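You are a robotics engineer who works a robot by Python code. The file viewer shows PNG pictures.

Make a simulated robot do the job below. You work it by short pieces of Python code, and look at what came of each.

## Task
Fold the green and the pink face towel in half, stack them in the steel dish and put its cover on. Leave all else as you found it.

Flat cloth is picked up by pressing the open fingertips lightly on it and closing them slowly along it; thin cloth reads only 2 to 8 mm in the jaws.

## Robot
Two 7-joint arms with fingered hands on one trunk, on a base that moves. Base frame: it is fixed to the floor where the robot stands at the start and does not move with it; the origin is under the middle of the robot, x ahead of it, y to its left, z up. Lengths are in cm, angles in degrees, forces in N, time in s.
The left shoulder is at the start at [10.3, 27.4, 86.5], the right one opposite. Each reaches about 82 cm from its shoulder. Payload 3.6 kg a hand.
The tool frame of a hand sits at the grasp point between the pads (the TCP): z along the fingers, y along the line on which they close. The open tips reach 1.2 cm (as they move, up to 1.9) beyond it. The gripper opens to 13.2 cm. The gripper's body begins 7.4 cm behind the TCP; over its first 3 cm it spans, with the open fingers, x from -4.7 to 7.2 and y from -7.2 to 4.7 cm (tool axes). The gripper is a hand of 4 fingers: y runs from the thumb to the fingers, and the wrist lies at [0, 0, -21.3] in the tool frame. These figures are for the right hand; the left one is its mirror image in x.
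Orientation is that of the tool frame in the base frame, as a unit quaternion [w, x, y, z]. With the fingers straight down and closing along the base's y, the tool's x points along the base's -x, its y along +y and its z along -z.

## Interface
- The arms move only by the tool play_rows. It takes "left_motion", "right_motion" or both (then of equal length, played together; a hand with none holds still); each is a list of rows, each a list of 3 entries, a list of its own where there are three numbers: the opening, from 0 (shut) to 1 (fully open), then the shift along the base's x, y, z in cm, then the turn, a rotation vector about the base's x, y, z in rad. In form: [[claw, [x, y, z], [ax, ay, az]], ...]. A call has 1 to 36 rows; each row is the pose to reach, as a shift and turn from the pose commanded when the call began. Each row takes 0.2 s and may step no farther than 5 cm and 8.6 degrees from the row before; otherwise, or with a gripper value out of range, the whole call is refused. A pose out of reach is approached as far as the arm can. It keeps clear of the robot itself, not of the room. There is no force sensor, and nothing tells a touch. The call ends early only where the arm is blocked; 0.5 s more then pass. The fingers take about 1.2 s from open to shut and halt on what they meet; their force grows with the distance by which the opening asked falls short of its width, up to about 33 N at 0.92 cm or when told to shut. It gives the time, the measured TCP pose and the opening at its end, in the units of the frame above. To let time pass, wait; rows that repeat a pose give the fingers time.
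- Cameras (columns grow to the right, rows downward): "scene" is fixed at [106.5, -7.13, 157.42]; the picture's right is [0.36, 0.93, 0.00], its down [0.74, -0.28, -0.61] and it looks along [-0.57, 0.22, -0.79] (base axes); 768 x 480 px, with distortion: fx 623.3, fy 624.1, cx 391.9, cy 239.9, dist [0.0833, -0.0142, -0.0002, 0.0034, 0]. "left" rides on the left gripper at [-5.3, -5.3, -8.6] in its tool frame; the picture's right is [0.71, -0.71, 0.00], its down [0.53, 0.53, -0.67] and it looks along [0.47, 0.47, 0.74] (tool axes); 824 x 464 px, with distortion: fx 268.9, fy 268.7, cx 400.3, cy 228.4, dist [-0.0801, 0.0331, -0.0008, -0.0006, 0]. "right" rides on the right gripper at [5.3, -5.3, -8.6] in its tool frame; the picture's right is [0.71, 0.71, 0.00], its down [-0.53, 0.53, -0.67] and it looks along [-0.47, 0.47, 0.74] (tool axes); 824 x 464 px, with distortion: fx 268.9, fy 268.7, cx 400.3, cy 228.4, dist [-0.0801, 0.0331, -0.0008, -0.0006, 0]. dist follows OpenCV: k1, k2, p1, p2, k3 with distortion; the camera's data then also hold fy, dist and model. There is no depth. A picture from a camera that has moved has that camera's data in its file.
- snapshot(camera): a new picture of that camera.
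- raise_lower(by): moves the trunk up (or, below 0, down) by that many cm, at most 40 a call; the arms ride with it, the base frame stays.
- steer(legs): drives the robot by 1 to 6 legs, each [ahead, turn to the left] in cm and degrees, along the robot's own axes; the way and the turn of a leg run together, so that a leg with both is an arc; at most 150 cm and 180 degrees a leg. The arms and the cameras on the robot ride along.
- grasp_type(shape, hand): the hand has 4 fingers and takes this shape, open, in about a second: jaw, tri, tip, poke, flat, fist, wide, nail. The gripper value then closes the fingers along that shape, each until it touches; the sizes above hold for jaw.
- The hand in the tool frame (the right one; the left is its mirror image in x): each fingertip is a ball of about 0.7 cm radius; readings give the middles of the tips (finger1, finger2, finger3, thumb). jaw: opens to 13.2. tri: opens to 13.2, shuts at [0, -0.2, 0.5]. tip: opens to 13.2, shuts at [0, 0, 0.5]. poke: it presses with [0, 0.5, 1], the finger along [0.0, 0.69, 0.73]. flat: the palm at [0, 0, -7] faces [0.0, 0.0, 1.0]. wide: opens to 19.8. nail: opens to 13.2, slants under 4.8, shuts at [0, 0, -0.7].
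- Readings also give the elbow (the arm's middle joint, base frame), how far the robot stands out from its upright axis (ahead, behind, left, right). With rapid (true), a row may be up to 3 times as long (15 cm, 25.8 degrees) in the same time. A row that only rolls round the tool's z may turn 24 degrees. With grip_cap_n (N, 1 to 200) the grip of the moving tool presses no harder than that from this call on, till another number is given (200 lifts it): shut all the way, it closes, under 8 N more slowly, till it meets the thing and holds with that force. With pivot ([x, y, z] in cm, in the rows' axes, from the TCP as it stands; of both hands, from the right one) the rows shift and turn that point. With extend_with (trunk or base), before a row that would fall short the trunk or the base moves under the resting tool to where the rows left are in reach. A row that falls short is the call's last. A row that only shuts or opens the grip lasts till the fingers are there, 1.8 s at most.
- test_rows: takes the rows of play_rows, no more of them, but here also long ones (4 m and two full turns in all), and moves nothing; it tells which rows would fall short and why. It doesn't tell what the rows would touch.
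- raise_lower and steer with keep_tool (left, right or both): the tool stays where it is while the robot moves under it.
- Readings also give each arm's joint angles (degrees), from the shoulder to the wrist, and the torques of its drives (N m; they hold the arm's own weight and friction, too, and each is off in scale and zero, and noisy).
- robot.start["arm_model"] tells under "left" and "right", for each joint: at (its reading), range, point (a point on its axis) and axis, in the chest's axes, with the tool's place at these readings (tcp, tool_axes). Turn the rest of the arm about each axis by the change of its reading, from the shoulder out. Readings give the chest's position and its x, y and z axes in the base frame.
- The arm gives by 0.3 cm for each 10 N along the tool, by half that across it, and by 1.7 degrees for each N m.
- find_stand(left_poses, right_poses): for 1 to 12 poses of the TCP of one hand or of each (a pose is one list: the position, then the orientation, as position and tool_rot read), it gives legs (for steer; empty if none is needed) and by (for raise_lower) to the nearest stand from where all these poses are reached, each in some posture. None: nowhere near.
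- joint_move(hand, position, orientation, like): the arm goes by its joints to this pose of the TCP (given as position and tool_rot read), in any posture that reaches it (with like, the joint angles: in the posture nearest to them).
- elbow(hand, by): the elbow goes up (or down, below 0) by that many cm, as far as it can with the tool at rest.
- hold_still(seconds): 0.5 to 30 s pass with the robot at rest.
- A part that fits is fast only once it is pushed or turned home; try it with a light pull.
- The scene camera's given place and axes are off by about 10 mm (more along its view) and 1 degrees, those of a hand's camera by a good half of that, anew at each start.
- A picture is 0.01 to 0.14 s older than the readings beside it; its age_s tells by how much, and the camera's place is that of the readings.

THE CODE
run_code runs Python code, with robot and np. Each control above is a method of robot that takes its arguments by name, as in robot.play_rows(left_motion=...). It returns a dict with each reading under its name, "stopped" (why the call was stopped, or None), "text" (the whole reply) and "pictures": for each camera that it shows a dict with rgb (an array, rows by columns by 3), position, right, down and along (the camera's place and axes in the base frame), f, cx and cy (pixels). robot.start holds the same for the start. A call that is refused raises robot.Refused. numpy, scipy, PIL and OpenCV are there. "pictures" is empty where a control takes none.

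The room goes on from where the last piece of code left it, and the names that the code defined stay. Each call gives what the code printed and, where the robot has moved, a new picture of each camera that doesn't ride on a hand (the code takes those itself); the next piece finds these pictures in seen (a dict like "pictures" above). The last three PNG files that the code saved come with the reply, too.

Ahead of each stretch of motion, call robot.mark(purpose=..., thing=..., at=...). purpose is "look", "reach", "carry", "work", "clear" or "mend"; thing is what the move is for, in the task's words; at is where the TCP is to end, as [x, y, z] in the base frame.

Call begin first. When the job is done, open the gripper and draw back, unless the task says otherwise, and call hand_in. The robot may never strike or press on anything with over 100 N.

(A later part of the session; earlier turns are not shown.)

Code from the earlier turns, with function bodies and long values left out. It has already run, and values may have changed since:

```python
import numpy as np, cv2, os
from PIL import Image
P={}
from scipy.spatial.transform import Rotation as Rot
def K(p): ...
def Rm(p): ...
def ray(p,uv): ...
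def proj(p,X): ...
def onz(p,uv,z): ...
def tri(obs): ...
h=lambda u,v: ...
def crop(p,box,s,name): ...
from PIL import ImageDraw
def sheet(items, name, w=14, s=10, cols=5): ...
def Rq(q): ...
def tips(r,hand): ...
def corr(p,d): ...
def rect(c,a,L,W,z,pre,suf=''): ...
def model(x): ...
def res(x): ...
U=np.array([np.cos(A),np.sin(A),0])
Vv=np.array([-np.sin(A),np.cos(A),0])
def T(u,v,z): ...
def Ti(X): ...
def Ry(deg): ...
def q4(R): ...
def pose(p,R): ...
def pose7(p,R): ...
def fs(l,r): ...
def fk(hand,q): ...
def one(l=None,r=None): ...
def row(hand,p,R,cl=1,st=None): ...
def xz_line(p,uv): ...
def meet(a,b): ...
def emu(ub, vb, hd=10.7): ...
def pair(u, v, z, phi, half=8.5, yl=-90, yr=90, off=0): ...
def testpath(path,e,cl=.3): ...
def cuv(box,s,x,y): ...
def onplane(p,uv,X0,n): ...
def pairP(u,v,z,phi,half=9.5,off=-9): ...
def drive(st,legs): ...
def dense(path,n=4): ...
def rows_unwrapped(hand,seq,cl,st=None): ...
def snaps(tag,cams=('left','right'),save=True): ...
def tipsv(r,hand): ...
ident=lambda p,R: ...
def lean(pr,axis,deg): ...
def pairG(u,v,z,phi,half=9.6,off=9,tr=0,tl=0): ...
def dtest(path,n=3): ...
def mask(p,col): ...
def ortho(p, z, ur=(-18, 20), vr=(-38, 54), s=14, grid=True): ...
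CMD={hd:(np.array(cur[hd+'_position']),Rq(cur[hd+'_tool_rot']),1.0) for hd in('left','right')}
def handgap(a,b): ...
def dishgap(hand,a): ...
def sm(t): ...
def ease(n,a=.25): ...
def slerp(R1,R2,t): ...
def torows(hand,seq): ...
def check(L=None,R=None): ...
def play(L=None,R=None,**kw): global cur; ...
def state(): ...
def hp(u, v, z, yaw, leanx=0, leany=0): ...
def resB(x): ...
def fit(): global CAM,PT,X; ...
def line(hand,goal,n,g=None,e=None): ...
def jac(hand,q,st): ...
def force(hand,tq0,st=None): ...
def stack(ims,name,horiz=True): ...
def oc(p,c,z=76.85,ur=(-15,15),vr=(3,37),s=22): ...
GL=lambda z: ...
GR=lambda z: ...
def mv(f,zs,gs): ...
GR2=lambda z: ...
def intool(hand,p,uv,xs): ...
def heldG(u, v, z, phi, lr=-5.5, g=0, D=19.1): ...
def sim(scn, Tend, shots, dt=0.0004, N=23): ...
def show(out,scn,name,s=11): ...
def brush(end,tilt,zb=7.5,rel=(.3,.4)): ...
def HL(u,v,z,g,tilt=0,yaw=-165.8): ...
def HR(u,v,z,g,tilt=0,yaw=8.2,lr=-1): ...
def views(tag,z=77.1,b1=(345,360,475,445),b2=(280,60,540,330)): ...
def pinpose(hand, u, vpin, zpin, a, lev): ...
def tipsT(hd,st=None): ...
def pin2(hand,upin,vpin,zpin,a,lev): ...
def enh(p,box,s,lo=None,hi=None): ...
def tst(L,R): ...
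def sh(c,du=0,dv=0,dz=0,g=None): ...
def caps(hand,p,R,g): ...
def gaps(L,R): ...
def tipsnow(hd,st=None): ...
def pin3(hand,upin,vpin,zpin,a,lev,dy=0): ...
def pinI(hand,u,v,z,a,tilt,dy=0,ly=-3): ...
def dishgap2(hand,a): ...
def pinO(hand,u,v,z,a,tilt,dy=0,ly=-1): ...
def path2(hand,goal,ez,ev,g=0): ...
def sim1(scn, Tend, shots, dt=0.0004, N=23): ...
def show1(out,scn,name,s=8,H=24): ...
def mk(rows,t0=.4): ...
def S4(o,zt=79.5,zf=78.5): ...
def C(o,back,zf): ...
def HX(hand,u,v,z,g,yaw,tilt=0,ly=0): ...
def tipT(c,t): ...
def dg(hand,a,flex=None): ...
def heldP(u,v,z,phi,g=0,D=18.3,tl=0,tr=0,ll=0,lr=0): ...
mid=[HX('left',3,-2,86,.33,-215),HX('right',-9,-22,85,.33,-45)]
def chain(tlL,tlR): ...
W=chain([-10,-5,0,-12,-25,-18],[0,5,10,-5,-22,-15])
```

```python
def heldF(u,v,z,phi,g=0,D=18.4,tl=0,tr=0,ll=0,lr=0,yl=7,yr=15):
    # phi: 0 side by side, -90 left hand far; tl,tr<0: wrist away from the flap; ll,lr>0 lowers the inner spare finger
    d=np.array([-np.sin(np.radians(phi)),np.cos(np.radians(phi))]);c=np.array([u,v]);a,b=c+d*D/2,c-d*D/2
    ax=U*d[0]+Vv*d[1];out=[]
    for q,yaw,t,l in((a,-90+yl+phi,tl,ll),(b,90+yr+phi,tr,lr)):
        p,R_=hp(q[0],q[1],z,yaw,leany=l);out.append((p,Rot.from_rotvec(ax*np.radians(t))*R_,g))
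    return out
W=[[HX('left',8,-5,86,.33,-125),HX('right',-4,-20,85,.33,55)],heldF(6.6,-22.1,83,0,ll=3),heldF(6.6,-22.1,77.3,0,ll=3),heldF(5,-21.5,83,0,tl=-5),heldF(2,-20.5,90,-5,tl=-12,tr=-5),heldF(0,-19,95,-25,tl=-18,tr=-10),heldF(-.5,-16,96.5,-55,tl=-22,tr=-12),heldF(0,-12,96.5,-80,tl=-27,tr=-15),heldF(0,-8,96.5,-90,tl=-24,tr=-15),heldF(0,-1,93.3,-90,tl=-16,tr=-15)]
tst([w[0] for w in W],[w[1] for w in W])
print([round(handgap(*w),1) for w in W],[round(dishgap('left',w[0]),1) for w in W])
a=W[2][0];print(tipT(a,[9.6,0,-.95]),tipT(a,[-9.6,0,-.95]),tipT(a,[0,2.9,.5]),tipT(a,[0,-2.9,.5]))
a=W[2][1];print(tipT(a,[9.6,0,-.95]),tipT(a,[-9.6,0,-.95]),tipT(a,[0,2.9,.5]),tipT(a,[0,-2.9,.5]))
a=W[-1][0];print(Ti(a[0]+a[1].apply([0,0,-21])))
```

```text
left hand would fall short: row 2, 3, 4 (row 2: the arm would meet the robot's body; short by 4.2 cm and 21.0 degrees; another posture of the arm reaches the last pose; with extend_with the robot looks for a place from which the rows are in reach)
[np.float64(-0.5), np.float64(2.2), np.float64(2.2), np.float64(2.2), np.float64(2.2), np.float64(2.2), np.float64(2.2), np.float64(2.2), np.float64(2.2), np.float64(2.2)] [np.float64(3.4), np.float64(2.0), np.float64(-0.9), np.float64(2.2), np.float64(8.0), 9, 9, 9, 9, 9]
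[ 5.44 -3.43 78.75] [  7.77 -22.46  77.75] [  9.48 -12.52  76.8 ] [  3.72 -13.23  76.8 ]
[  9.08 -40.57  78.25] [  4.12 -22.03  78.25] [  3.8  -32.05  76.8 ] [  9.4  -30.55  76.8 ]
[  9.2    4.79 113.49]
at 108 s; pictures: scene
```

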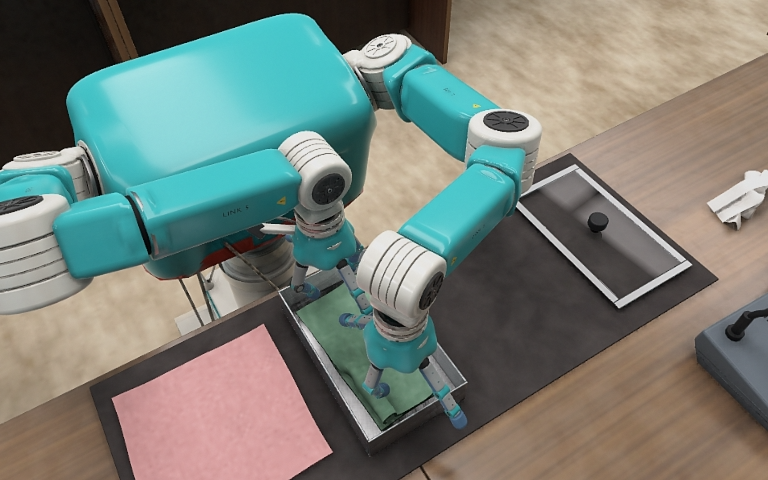

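```python
Rfar=[HX('right',-4,-22,85,.33,55),heldF(6.6,-22.1,83,0)[1],heldF(6.6,-22.1,77.3,0)[1]]
for yaw in(-83,-97,-263,-277):
    for ly in (0,4):
        s=1 if yaw>-180 else -1
        Lw=[HX('left',8,-4,86,.33,(-166+yaw)/2),HX('left',6.6,-12.8,82.5,.33,yaw,0,s*ly),HX('left',6.6,-12.8,77.3,.33,yaw,0,s*ly)]
        print(yaw,ly);tst(Lw,Rfar)
print(robot.find_stand(left_poses=[list(Lw[2][0])+[float(x) for x in np.roll(HX('left',6.6,-12.8,77.3,.33,-83)[1].as_quat(),1)]])['text'])
```

```text
-83 0
left hand would fall short: row 2, 3 (row 2: the arm would meet the robot's body; short by 3.2 cm and 14.0 degrees; no clear posture reaches the last pose from here; it does with the base 10.0 cm ahead and 0.0 to the left and the trunk moved by 15.0; it does with the tool turned by [5.0, -14.0, 0.0] degrees about the base axes; with extend_with the robot looks for a place from which the rows are in reach)
-83 4
left hand would fall short: row 2, 3 (row 2: the arm would meet the robot's body; short by 4.4 cm and 19.0 degrees; no clear posture reaches the last pose from here; it does with the base 10.0 cm ahead and 0.0 to the left and the trunk moved by 15.0; it does with the tool turned by [-7.0, -13.0, -1.0] degrees about the base axes; with extend_with the robot looks for a place from which the rows are in reach)
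-97 0
left hand would fall short: row 2, 3 (row 2: the arm would meet the robot's body; short by 3.2 cm and 12.0 degrees; no clear posture reaches the last pose from here; it does with the base 10.0 cm ahead and 0.0 to the left and the trunk moved by 15.0; it does with the tool turned by [1.0, -15.0, 0.0] degrees about the base axes; with extend_with the robot looks for a place from which the rows are in reach)
-97 4
left hand would fall short: row 2, 3 (row 2: the arm would meet the robot's body; short by 4.2 cm and 16.0 degrees; no clear posture reaches the last pose from here; it does with the base 10.0 cm ahead and 0.0 to the left and the trunk moved by 15.0; it does with the tool turned by [1.0, -15.0, -1.0] degrees about the base axes; with extend_with the robot looks for a place from which the rows are in reach)
-263 0
left hand would fall short: row 2, 3 (row 2: the arm would meet the robot's body; short by 3.2 cm and 16.0 degrees; no clear posture reaches the last pose from here; it does with the base 10.0 cm ahead and 0.0 to the left and the trunk moved by 15.0; it does with the tool turned by [5.0, -14.0, 0.0] degrees about the base axes; with extend_with the robot looks for a place from which the rows are in reach)
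-263 4
left hand would fall short: row 2, 3 (row 2: the arm would meet the robot's body; short by 4.5 cm and 23.0 degrees; no clear posture reaches the last pose from here; it does with the base 10.0 cm ahead and 0.0 to the left and the trunk moved by 15.0; it does with the tool turned by [-7.0, -13.0, -1.0] degrees about the base axes; with extend_with the robot looks for a place from which the rows are in reach)
-277 0
left hand would fall short: row 2, 3 (row 2: the arm would meet the robot's body; short by 3.2 cm and 19.0 degrees; no clear posture reaches the last pose from here; it does with the base 10.0 cm ahead and 0.0 to the left and the trunk moved by 15.0; it does with the tool turned by [1.0, -15.0, 0.0] degrees about the base axes; with extend_with the robot looks for a place from which the rows are in reach)
-277 4
left hand would fall short: row 2, 3 (row 2: the arm would meet the robot's body; short by 4.4 cm and 26.0 degrees; no clear posture reaches the last pose from here; it does with the base 10.0 cm ahead and 0.0 to the left and the trunk moved by 15.0; it does with the tool turned by [1.0, -15.0, -1.0] degrees about the base axes; with extend_with the robot looks for a place from which the rows are in reach)
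legs: [[0.0, -90.0], [22.5, 0.0], [0.0, 90.0]]
by: 0.0
at 108 s; pictures: scene
```

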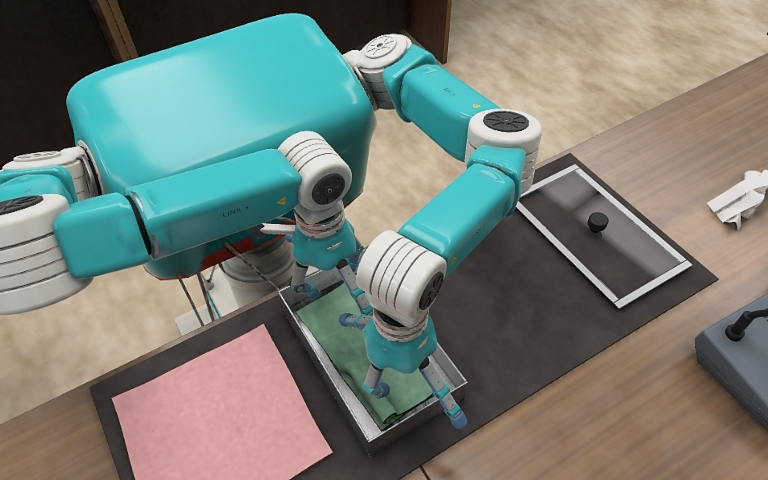

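```python
n=15;e=ease(n,.25);t=(np.arange(n)+1)/n
gL=(-8.5,-12.6,82.2);gR=(-8.9,-31.0,81.0)
Ls=[];Rs=[]
for k in range(n):
    sR=1-(1-e[k])**1.5;sL=e[k]**1.15;su=sm((t[k]-.12)/.85)
    Ls.append(HX('left',8.5+(gL[0]-8.5)*su,-.3+(gL[1]+.3)*sL,84.6+.6*np.sin(np.pi*t[k])-2.4*sm((t[k]-.72)/.28),.3+.035*min(1,k+1),-166-111*t[k],0,-3*t[k]))
    Rs.append(HX('right',-8.6+(gR[0]+8.6)*sR,-.9+(gR[1]+.9)*sR,84.6+.4*np.sin(np.pi*t[k])-3.6*sm((t[k]-.5)/.5),.335,8-113*t[k],0,-1+t[k]))
check(Ls,Rs)
def chain2(tlL,tlR,lr):
    W=[[Ls[4],Rs[4]],[Ls[9],Rs[9]],[Ls[-1],Rs[-1]],heldP(-8.7,-21.9,77.3,-1.2),heldP(-7,-21.5,86,-1.2),heldP(-4,-20,93,10),heldP(-2,-18,96,35),heldP(0,-15,96,62),heldP(0,-11,96,90,tl=tlL[0],tr=tlR[0]),heldP(0,-5,95.5,90,tl=tlL[0],tr=tlR[0]),heldP(0,1.2,91.5,90,tl=tlL[1],tr=tlR[1]),heldP(0,7,87,90,tl=tlL[2],tr=tlR[2]),heldP(0,1.7,83.5,90,tl=tlL[3],tr=tlR[3],lr=lr),heldP(0,-2.2,80.8,90,tl=tlL[4],tr=tlR[4],lr=lr),heldP(0,-.3,79.2,90,tl=tlL[5],tr=tlR[5],lr=lr)]
    tst([w[0] for w in W],[w[1] for w in W])
for a,b in((-10,-3),(-14,-5),(-17,-8)): print(a);chain2([-10,-5,0,-12,-22,-3],[0,5,12,0,a,b],0)
```

```text
left step 2.26 7.4 dish gap [4.  3.7 3.3 2.9 2.6 2.5 2.5 2.7 2.9 2.4 2.5 2.8 3.3 4.  3.6]
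right step 3.33 7.5 dish gap [2.9 2.1 2.9 2.2 3.6 5.4 6.1 7.1 8.2 9.  9.  9.  9.  9.  9. ]
hand gap [-1.2  2.3  4.9  6.2  8.2  7.1  6.6  7.6  8.1  7.1  6.5  4.   0.6 -1.3
  1.2]
every row is in reach
-10
every row is in reach
-14
every row is in reach
-17
every row is in reach
at 108 s; pictures: scene
```

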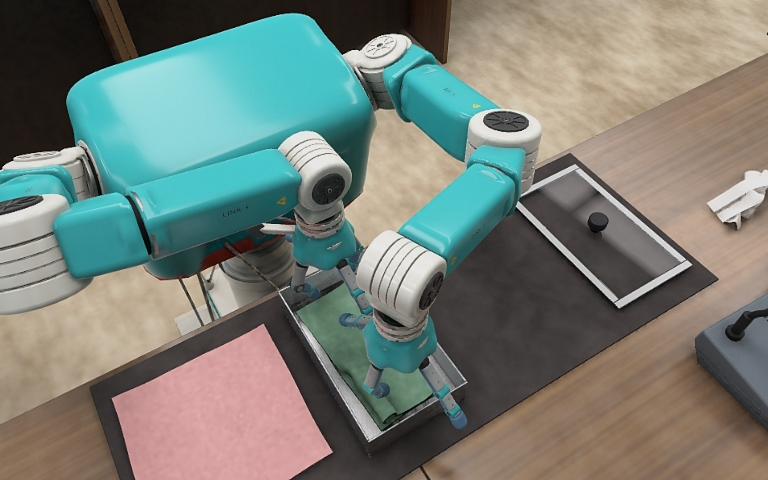

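```python
import inspect
state()
o=snaps('45',('scene','left','right'),save=False)
Image.fromarray(o['scene']['rgb']).resize((1536,960),Image.BICUBIC).save('scene.png')
stack([Image.fromarray(o['left']['rgb']),Image.fromarray(o['right']['rgb'])],'hands.png',False)
for s in (Ls,Rs):
    print([ (Ti(a[0]).round(1).tolist()) for a in s])
```

```text
left [ 8.55 -0.34 84.71] err [ 0.06 -0.03  0.11] [-0.21  0.42 -0.21] gap 3.93 
  tips [[-9.7, -0.06, -0.99], [0.08, 2.67, 0.63], [9.63, -0.04, -1.03], [-0.01, -2.7, 0.5]] 
  tq [16.17, 4.45, 4.89, -0.1, -0.04, 0.04, 0.09] q [112.8, 26.9, -65.0, 66.6, 98.0, -103.7, -9.6]
right [-8.5  -1.   84.87] err [ 0.11 -0.08  0.27] [ 0.06  0.08 -0.17] gap 3.91 
  tips [[9.29, 0.02, -0.68], [0.02, 2.67, 0.53], [-9.48, 0.03, -0.93], [-0.01, -2.57, 0.53]] 
  tq [11.56, 4.09, 5.12, -2.5, 0.21, -0.12, -0.03] q [132.7, 35.8, -84.0, 104.0, 120.9, -80.4, -5.7]
[[8.5, -0.5, 84.7], [8.5, -0.9, 84.8], [8.1, -1.5, 85.0], [7.2, -2.4, 85.0], [5.8, -3.3, 85.1], [4.2, -4.3, 85.2], [2.3, -5.3, 85.2], [0.3, -6.4, 85.2], [-1.6, -7.4, 85.2], [-3.6, -8.5, 85.1], [-5.3, -9.6, 85.0], [-6.7, -10.7, 84.5], [-7.8, -11.6, 83.6], [-8.4, -12.3, 82.7], [-8.5, -12.6, 82.2]]
[[-8.6, -1.9, 84.7], [-8.6, -3.9, 84.8], [-8.7, -6.7, 84.8], [-8.7, -10.1, 84.9], [-8.7, -13.2, 84.9], [-8.8, -16.2, 85.0], [-8.8, -19.0, 85.0], [-8.8, -21.6, 85.0], [-8.8, -24.0, 84.6], [-8.9, -26.1, 84.0], [-8.9, -28.0, 83.3], [-8.9, -29.5, 82.5], [-8.9, -30.5, 81.8], [-8.9, -30.9, 81.3], [-8.9, -31.0, 81.0]]
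at 108 s; pictures: scene.png, hands.png
```

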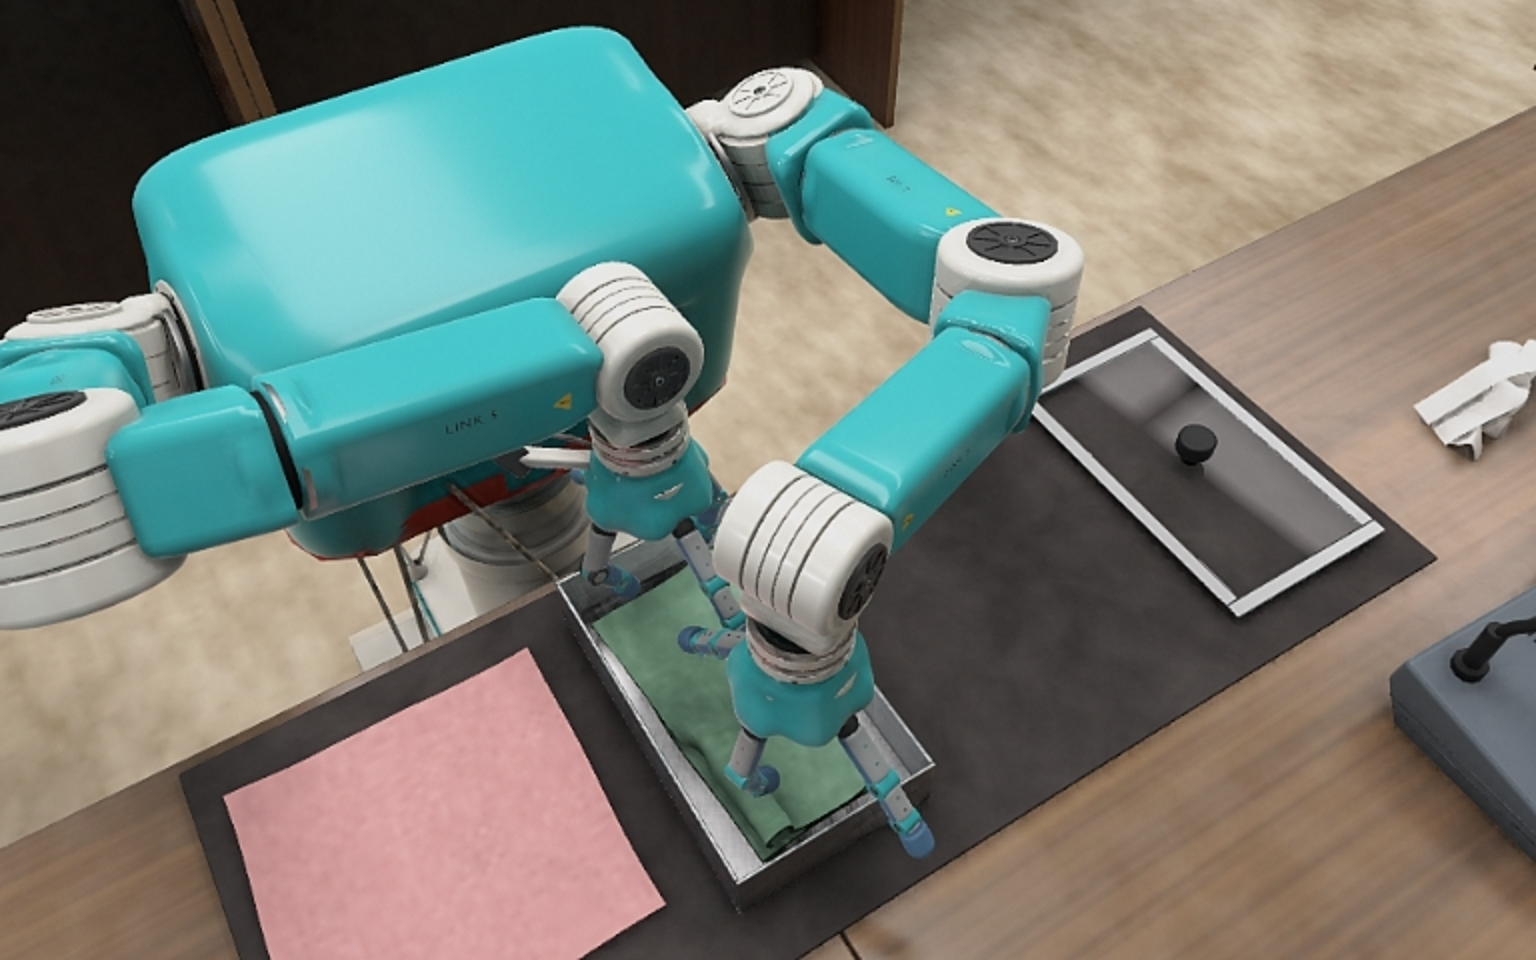

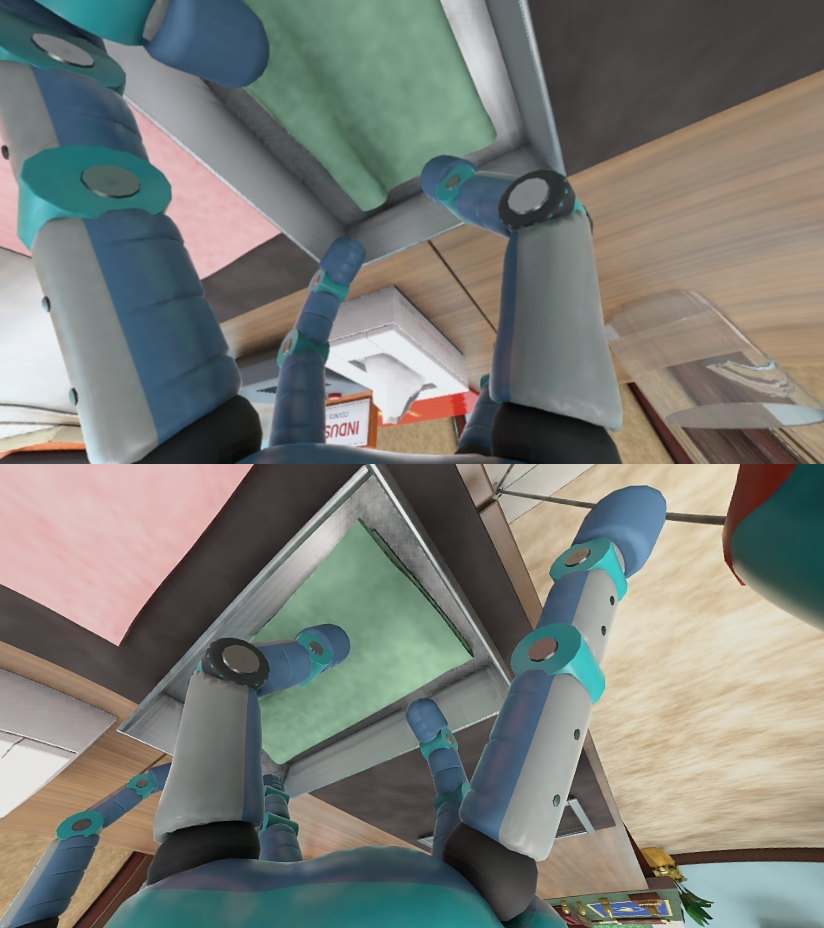

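```python
for k,p in P.items():
    st=p.get('st')
    if st is None or not k.startswith('left'): 
        if st is None: print(k,'no st')
        continue
    try:
        out=[]
        for hd in('left','right'):
            pp,R_=tipsT(hd,st);y=R_.apply([0,1,0]);z=R_.apply([0,0,1])
            out.append(f"{Ti(pp).round(1)} y({y@U:.2f},{y@Vv:.2f}) z({z@U:.2f},{z@Vv:.2f}) gap {st[hd+'_finger_gap']}")
        print(k,st['time'],' | '.join(out))
    except Exception as e: print(k,e)
print([k for k in P if k.startswith('scene')])
```

```text
scene no st
left no st
right no st
left1 'left_tool_rot'
left2 'left_tool_rot'
left3 'left_tool_rot'
left4 'left_tool_rot'
left5 'left_tool_rot'
left6 'left_tool_rot'
scene6 no st
left7 'left_tool_rot'
left8 'left_tool_rot'
left9 'left_tool_rot'
left10 'left_tool_rot'
left11 'left_tool_rot'
scene11 no st
left12 'left_tool_rot'
left13 'left_tool_rot'
left14 'left_tool_rot'
left15 'left_tool_rot'
left16 'left_tool_rot'
left17 'left_tool_rot'
left18 'left_tool_rot'
left19 'left_tool_rot'
left20 'left_tool_rot'
left21 'left_tool_rot'
left22 'left_tool_rot'
left23 'left_tool_rot'
left24 'left_tool_rot'
left25 'left_tool_rot'
left26 'left_tool_rot'
left27 'left_tool_rot'
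left28 'left_tool_rot'
left29 'left_tool_rot'
left30 'left_tool_rot'
left31 'left_tool_rot'
left32 'left_tool_rot'
left34 'left_tool_rot'
left35 'left_tool_rot'
left36 'left_tool_rot'
left37 'left_tool_rot'
left38 'left_tool_rot'
left39 'left_tool_rot'
left40 'left_tool_rot'
left41 'left_tool_rot'
left42 'left_tool_rot'
left43 'left_tool_rot'
left44 'left_tool_rot'
left45 'left_tool_rot'
['scene', 'scene1', 'scene2', 'scene6', 'scene7', 'scene8', 'scene9', 'scene10', 'scene11', 'scene12', 'scene13', 'scene14', 'scene15', 'scene16', 'scene17', 'scene18', 'scene19', 'scene20', 'scene21', 'scene22', 'scene23', 'scene24', 'scene25', 'scene26', 'scene27', 'scene28', 'scene29', 'scene30', 'scene31', 'scene32', 'scene34', 'scene35', 'scene36', 'scene37', 'scene38', 'scene39', 'scene40', 'scene41', 'scene42', 'scene43', 'scene44', 'scene45']
at 108 s; pictures: none, as the robot has not moved
```

```python
print(P['left5']['st'].keys())
ks=[k for k in P if k.startswith('scene')]
def tile(keys,name,box=(150,100,768,480),cols=3):
    ims=[]
    for k in keys:
        im=Image.fromarray(P[k]['rgb']).crop(box);ImageDraw.Draw(im).text((5,5),k,fill='red');ims.append(im)
    w,h_=ims[0].size;S=Image.new('RGB',(w*cols,h_*((len(ims)+cols-1)//cols)))
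    for i,im in enumerate(ims): S.paste(im,((i%cols)*w,(i//cols)*h_))
    S.save(name)
tile(ks[:9],'t1.png');tile(ks[9:18],'t2.png')
```

```text
dict_keys(['stopped', 'taken'])
at 108 s; pictures: t1.png, t2.png
```

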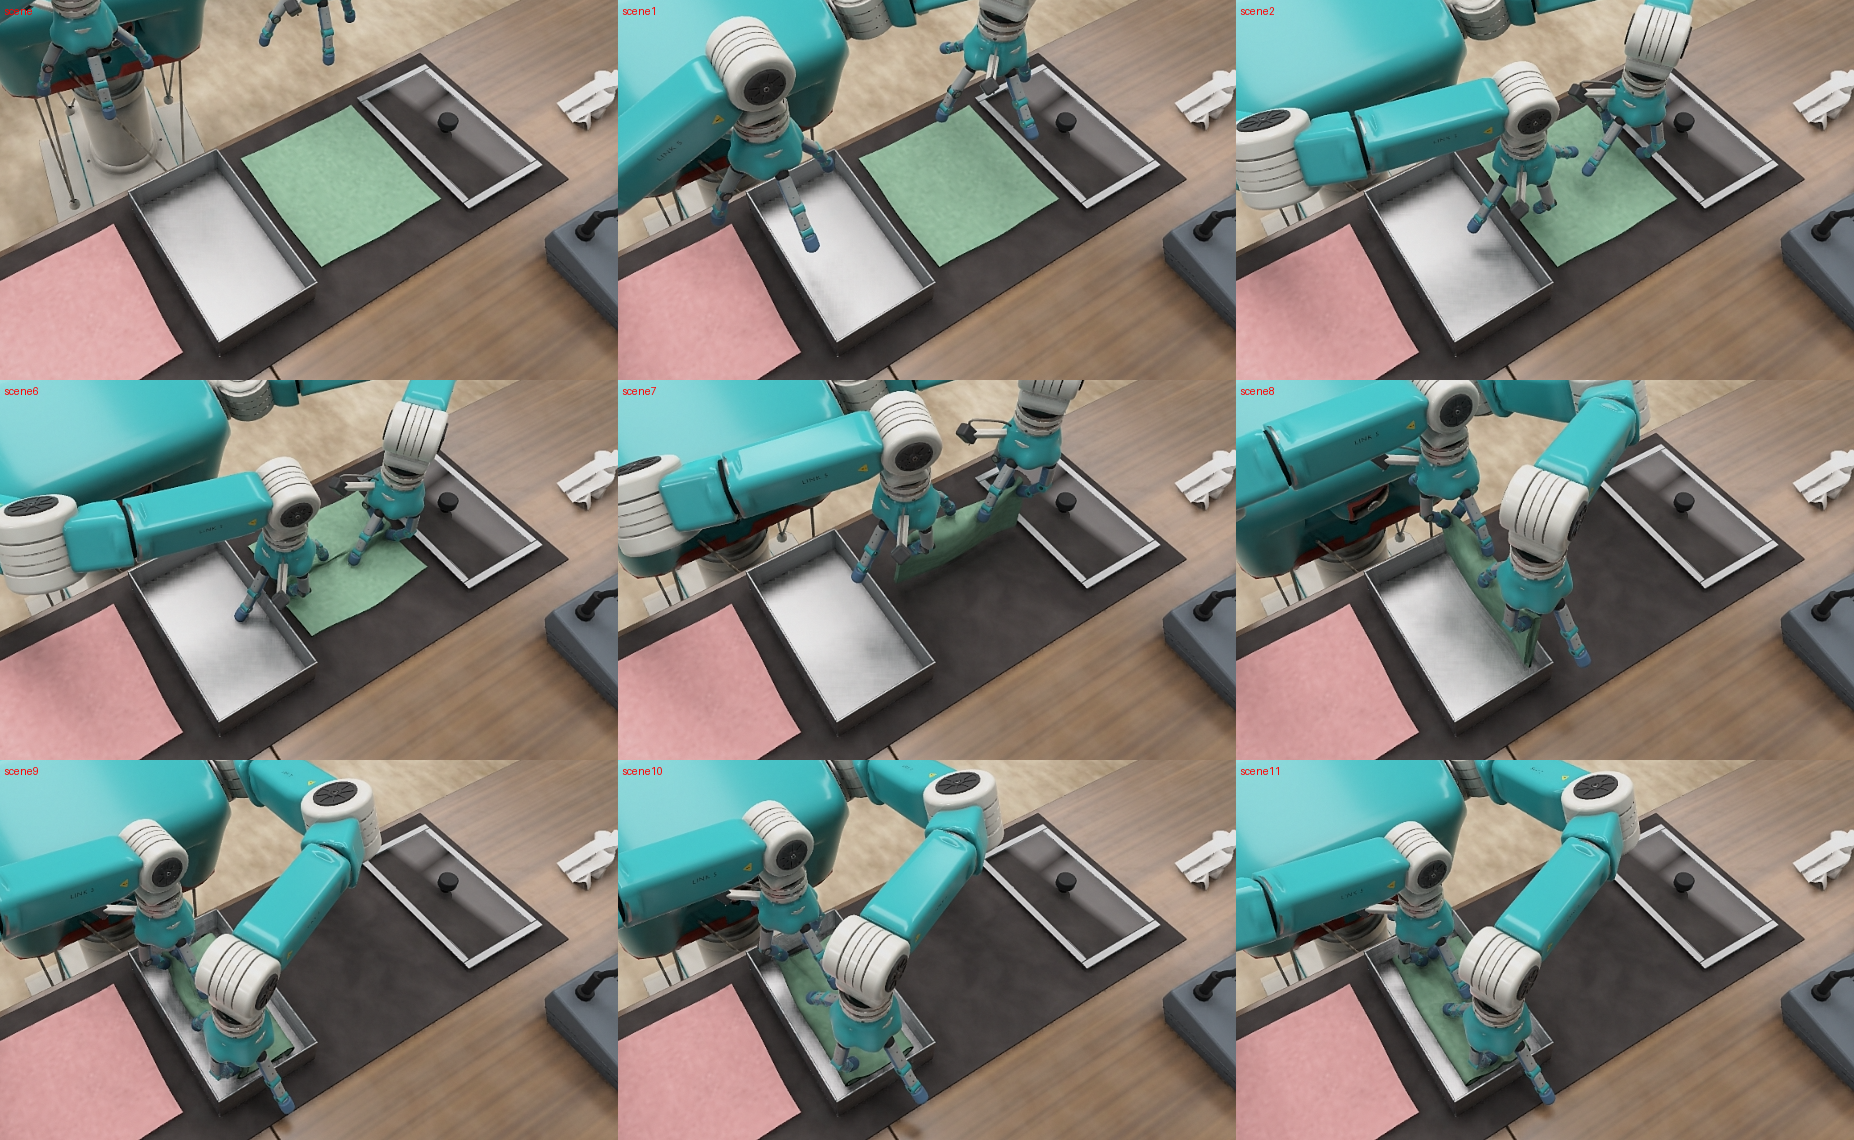

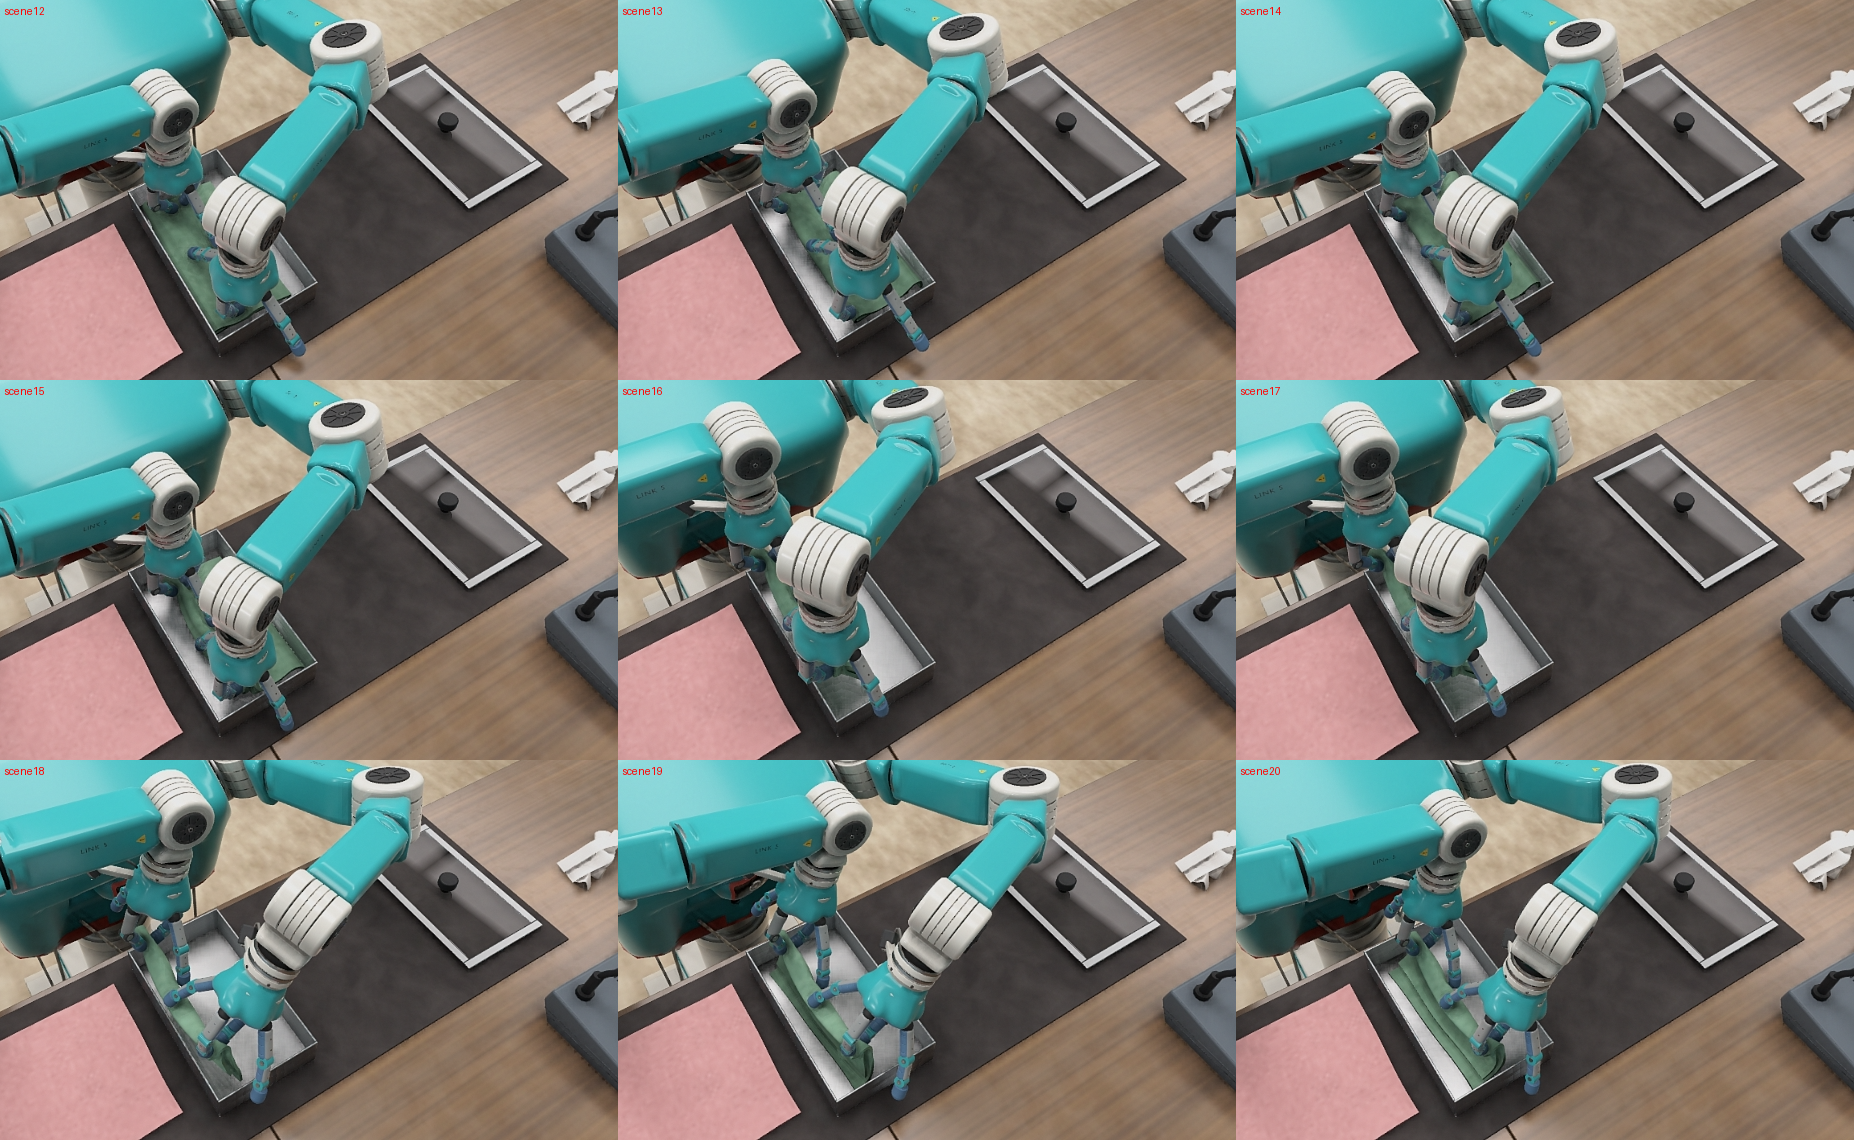

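```python
tile(ks[18:30],'t1.png',box=(180,180,580,480),cols=4);tile(ks[30:],'t2.png',box=(180,180,580,480),cols=4)
def tileh(keys,name,cols=3,sc=.75):
    ims=[]
    for k in keys:
        im=Image.fromarray(P[k]['rgb']);im=im.resize((int(im.width*sc),int(im.height*sc)));ImageDraw.Draw(im).text((5,5),k,fill='red');ims.append(im)
    w,h_=ims[0].size;S=Image.new('RGB',(w*cols,h_*((len(ims)+cols-1)//cols)))
    for i,im in enumerate(ims): S.paste(im,((i%cols)*w,(i//cols)*h_))
    S.save(name)
tileh(['right%d'%i for i in range(7,19)],'t3.png')
```

```text
at 108 s; pictures: t1.png, t2.png, t3.png
```

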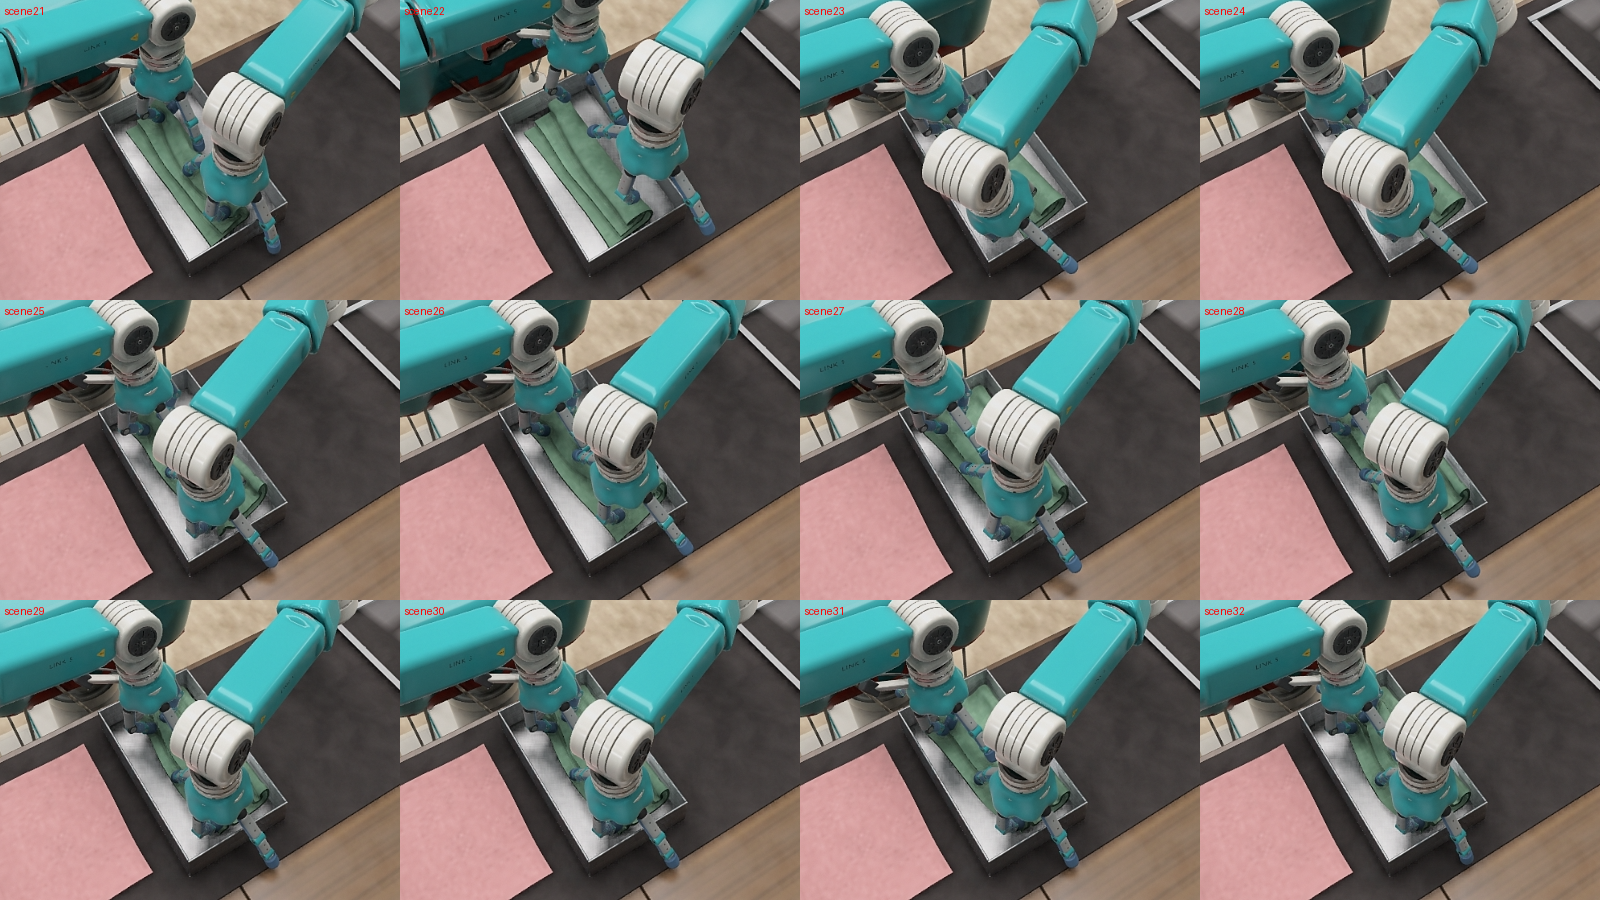

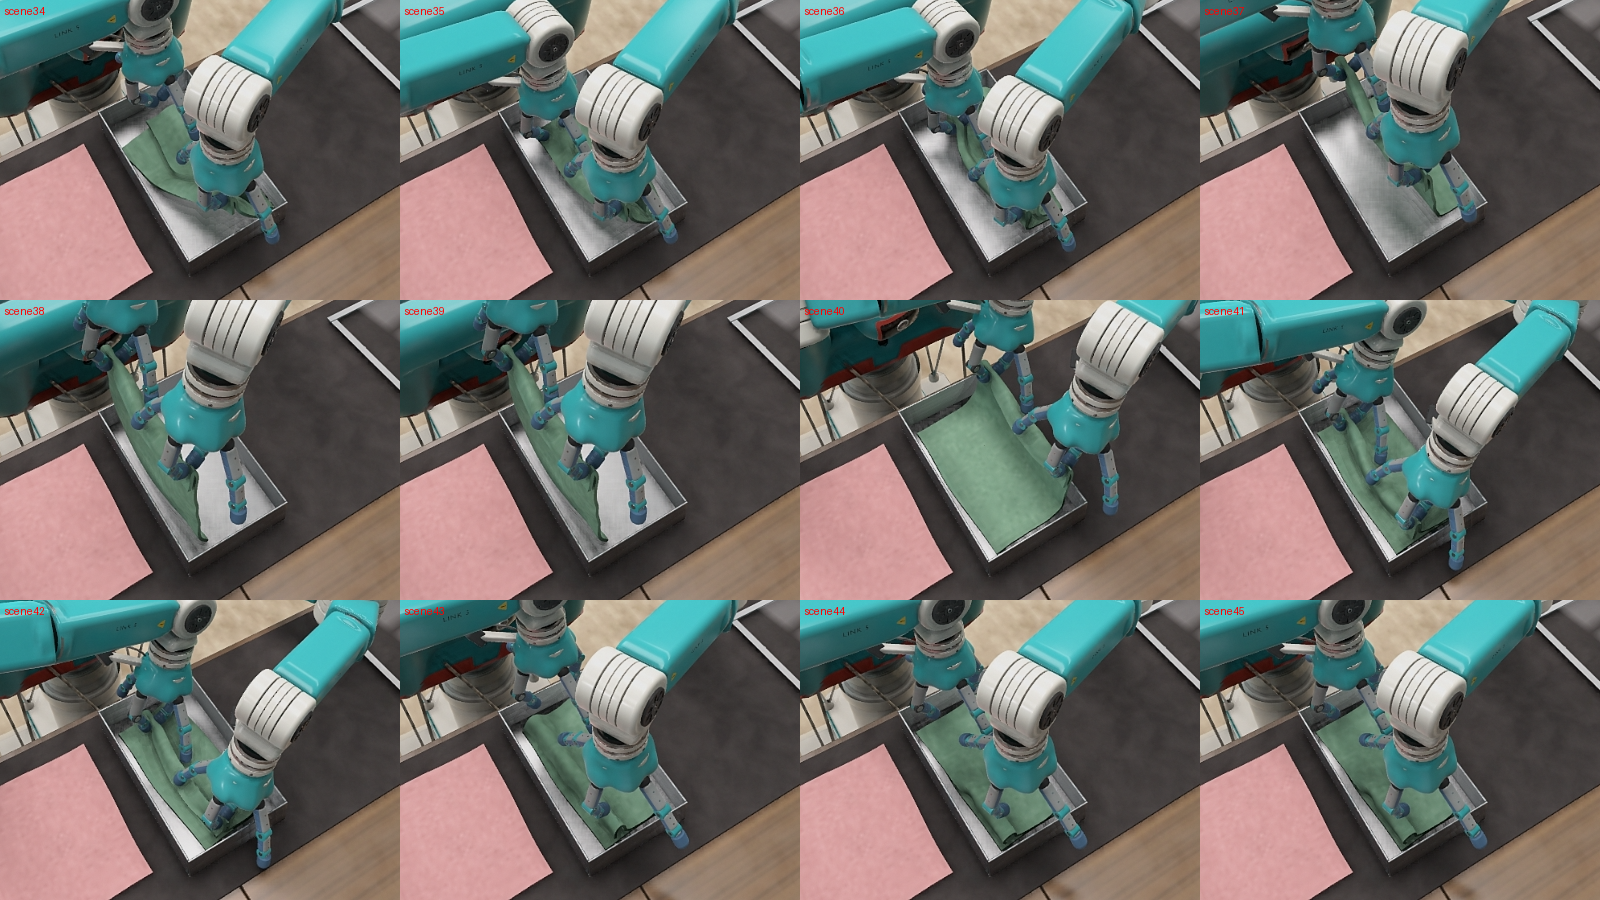

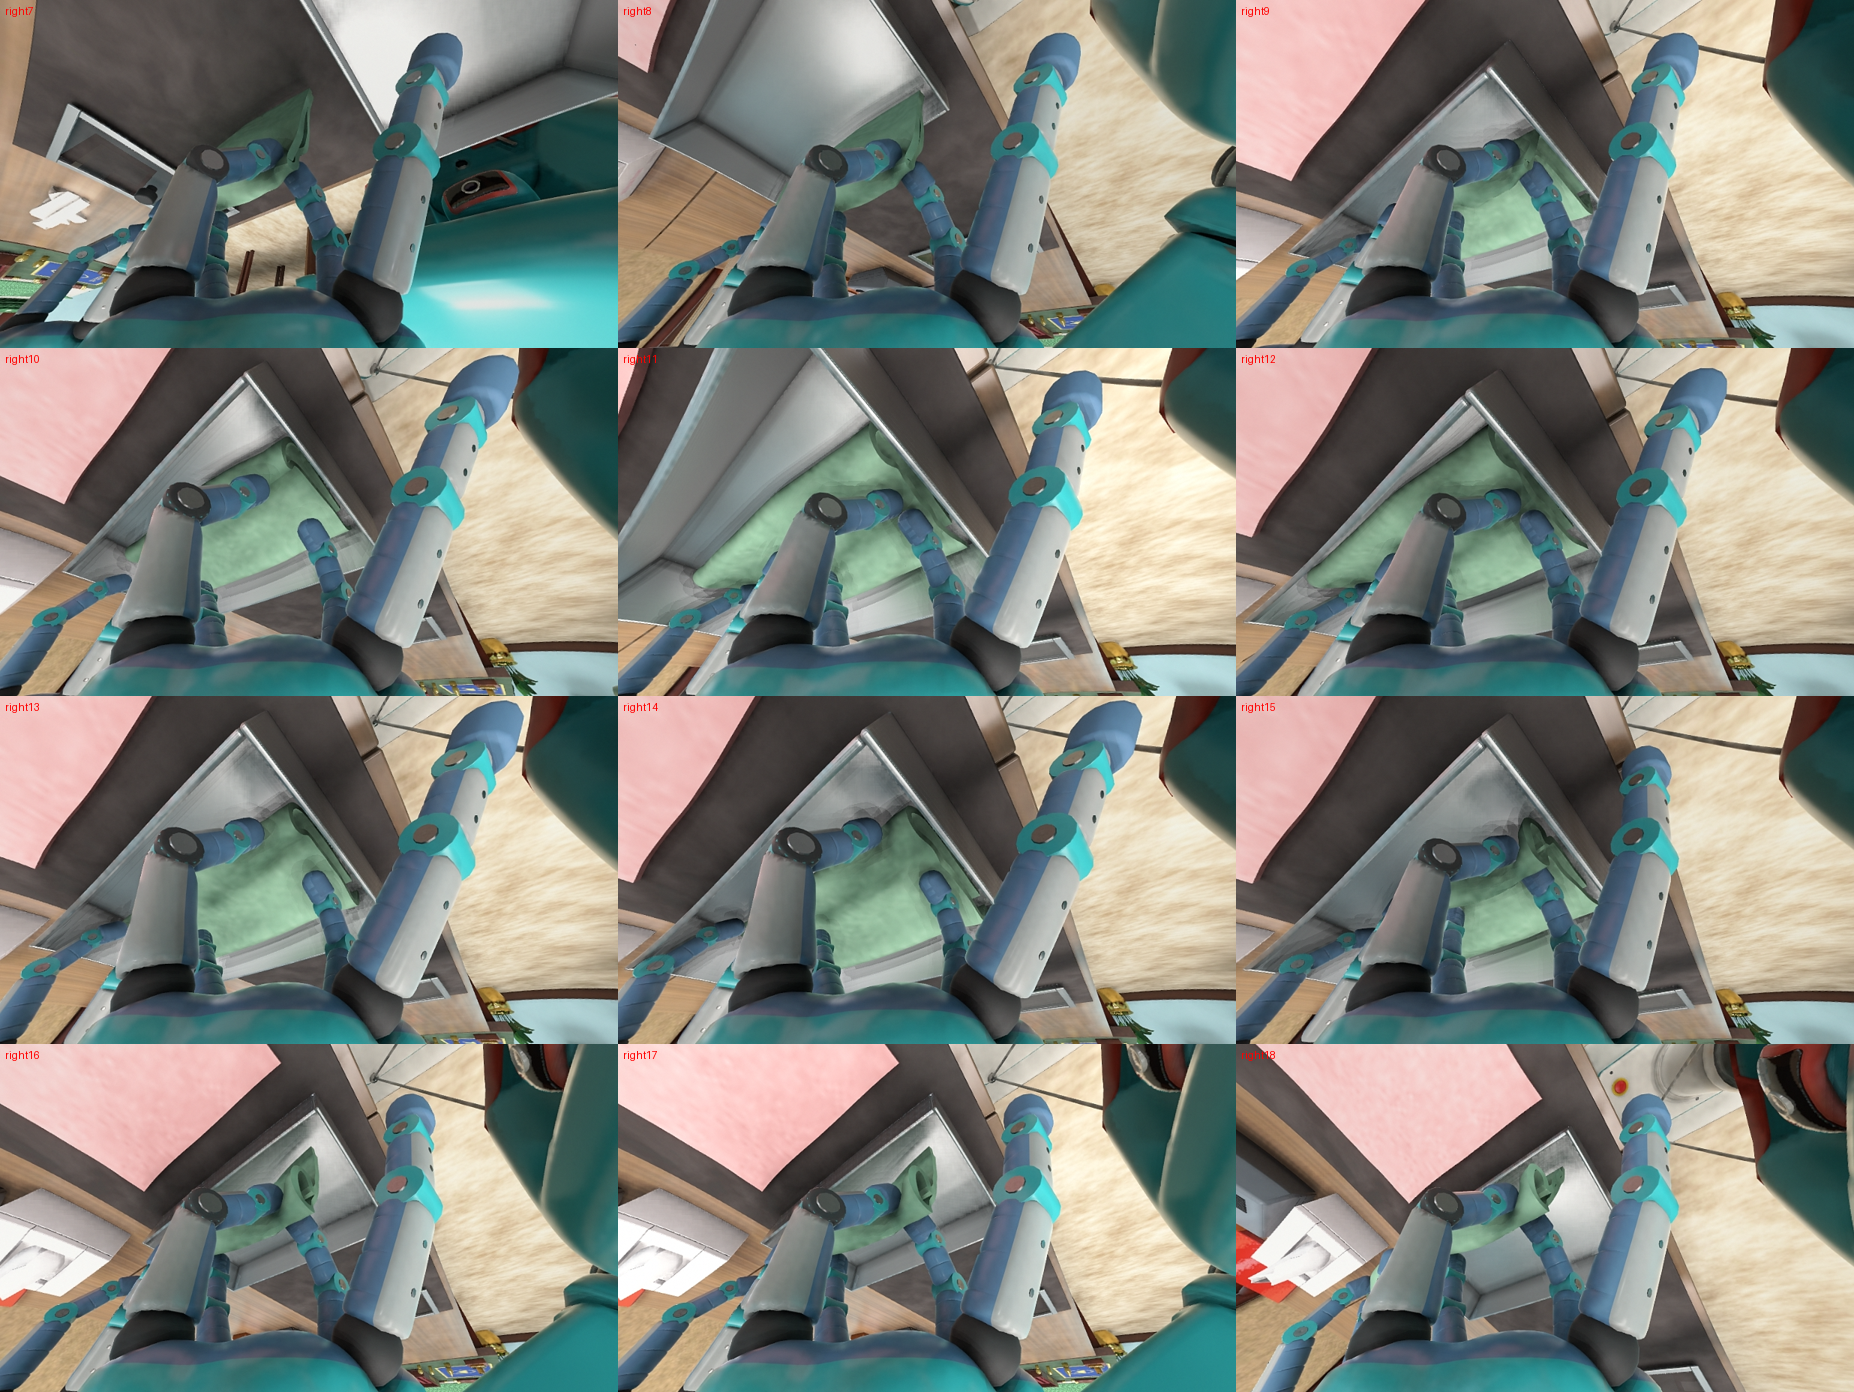

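```python
from scipy.interpolate import PchipInterpolator as PC
def spl(ts,vals,n,e=None):
    e=ease(n) if e is None else e
    return PC(ts,np.array(vals,float))(e)
n=17
tl=[0,.13,.3,.55,.82,1]
Lw=[(8.5,-.3,84.6,-166,0),(9.6,-1.2,85.6,-170,0),(7.5,-3.4,86,-195,0),(0,-6.6,85.8,-238,-1),(-7.3,-9.6,85,-277,-3),(-8.5,-12.6,82.2,-277,-3)]
Rw=[(-8.6,-.9,84.6,8,0),(-11.3,-2.6,84.6,3,0),(-11.5,-11,84.8,-25,0),(-10,-23,84.6,-68,0),(-9,-31,82.3,-105,0),(-8.9,-31,81,-105,0)]
a=spl(tl,Lw,n);b=spl(tl,Rw,n)
gs=.3+.035*0*ease(n)
Ls=[HX('left',*q[:3],.3,q[3],0,q[4]) for q in a];Rs=[HX('right',*q[:3],.3,q[3],0,q[4]) for q in b]
check(Ls,Rs)
```

```text
left step 2.57 13.6 dish gap [3.5 3.5 3.7 4.  3.7 3.4 3.3 3.2 3.2 3.1 2.9 2.8 2.8 2.9 3.2 3.6 3.6]
right step 3.96 13.2 dish gap [3.4 2.7 2.2 2.  2.6 2.8 5.9 5.8 6.6 8.3 9.  9.  9.  9.  9.  9.  9. ]
hand gap [0.9 0.8 0.5 0.9 7.2 8.6 9.9 8.4 9.4 7.9 4.9 1.2 2.  1.6 1.3 1.2 1.2]
every row is in reach
at 108 s; pictures: scene
```

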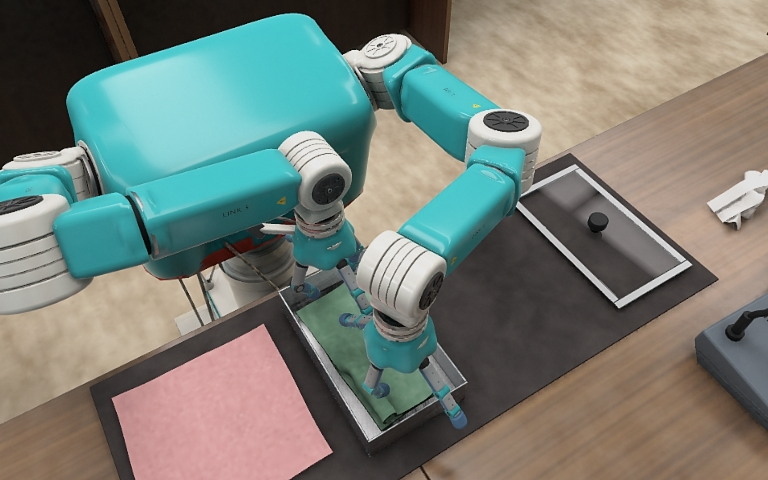

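```python
def fine(hd,s,k=4):
    q=[CMD[hd]]+list(s);out=[]
    for a,b in zip(q,q[1:]):
        for t in np.arange(1,k+1)/k: out.append((a[0]+(b[0]-a[0])*t,slerp(a[1],b[1],t),a[2]+(b[2]-a[2])*t))
    return out
def fgap(L,R):
    l,r=fine('left',L),fine('right',R)
    print('fine hand gap',np.array([handgap(a,b) for a,b in zip(l,r)]).reshape(-1,4).min(1).round(1))
n=22
tl=[0,.12,.3,.55,.85,1]
Lw=[(8.5,-.3,84.6,-166,0),(9.8,-1.3,85.6,-172,0),(7.8,-3.4,86,-197,0),(0.5,-6.2,85.8,-233,-1),(-7.6,-9.0,84.8,-276,-3),(-8.5,-12.6,82.2,-277,-3)]
Rw=[(-8.6,-.9,84.6,8,0),(-11.8,-2.2,84.6,3,0),(-11.8,-10,84.8,-22,0),(-10,-22,84.6,-60,0),(-9,-31.3,82.3,-103.5,0),(-8.9,-31,81,-105,0)]
e=ease(n,.15)
a=spl(tl,Lw,n,e);b=spl(tl,Rw,n,e)
Ls=[HX('left',*q[:3],.3 if i<8 else .335,q[3],0,q[4]) for i,q in enumerate(a)];Rs=[HX('right',*q[:3],.3 if i<8 else .335,q[3],0,q[4]) for i,q in enumerate(b)]
check(Ls,Rs);fgap(Ls,Rs)
```

```text
left step 1.79 9.4 dish gap [3.6 3.5 3.6 3.9 3.8 3.7 3.5 3.4 3.3 3.2 3.2 3.1 3.1 3.  2.8 2.6 2.4 2.3
 2.4 2.8 3.5 3.6]
right step 2.65 9.4 dish gap [3.4 2.6 2.1 2.1 2.  2.5 2.1 2.9 4.9 6.2 6.2 6.8 7.7 9.  9.  9.  9.  9.
 9.  9.  9.  9. ]
hand gap [ 1.   1.   1.1  0.7  2.3  6.4  8.3  9.3 10.   8.3  8.1  9.3  9.1  8.2
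  5.5  2.3  2.1  2.4  2.   1.5  1.3  1.2]
every row is in reach
fine hand gap [0.9 1.  0.9 0.7 0.8 3.3 7.5 8.5 9.7 8.3 8.  8.3 9.1 8.2 5.5 2.3 1.9 2.1
 2.  1.5 1.3 1.2]
at 108 s; pictures: scene
```

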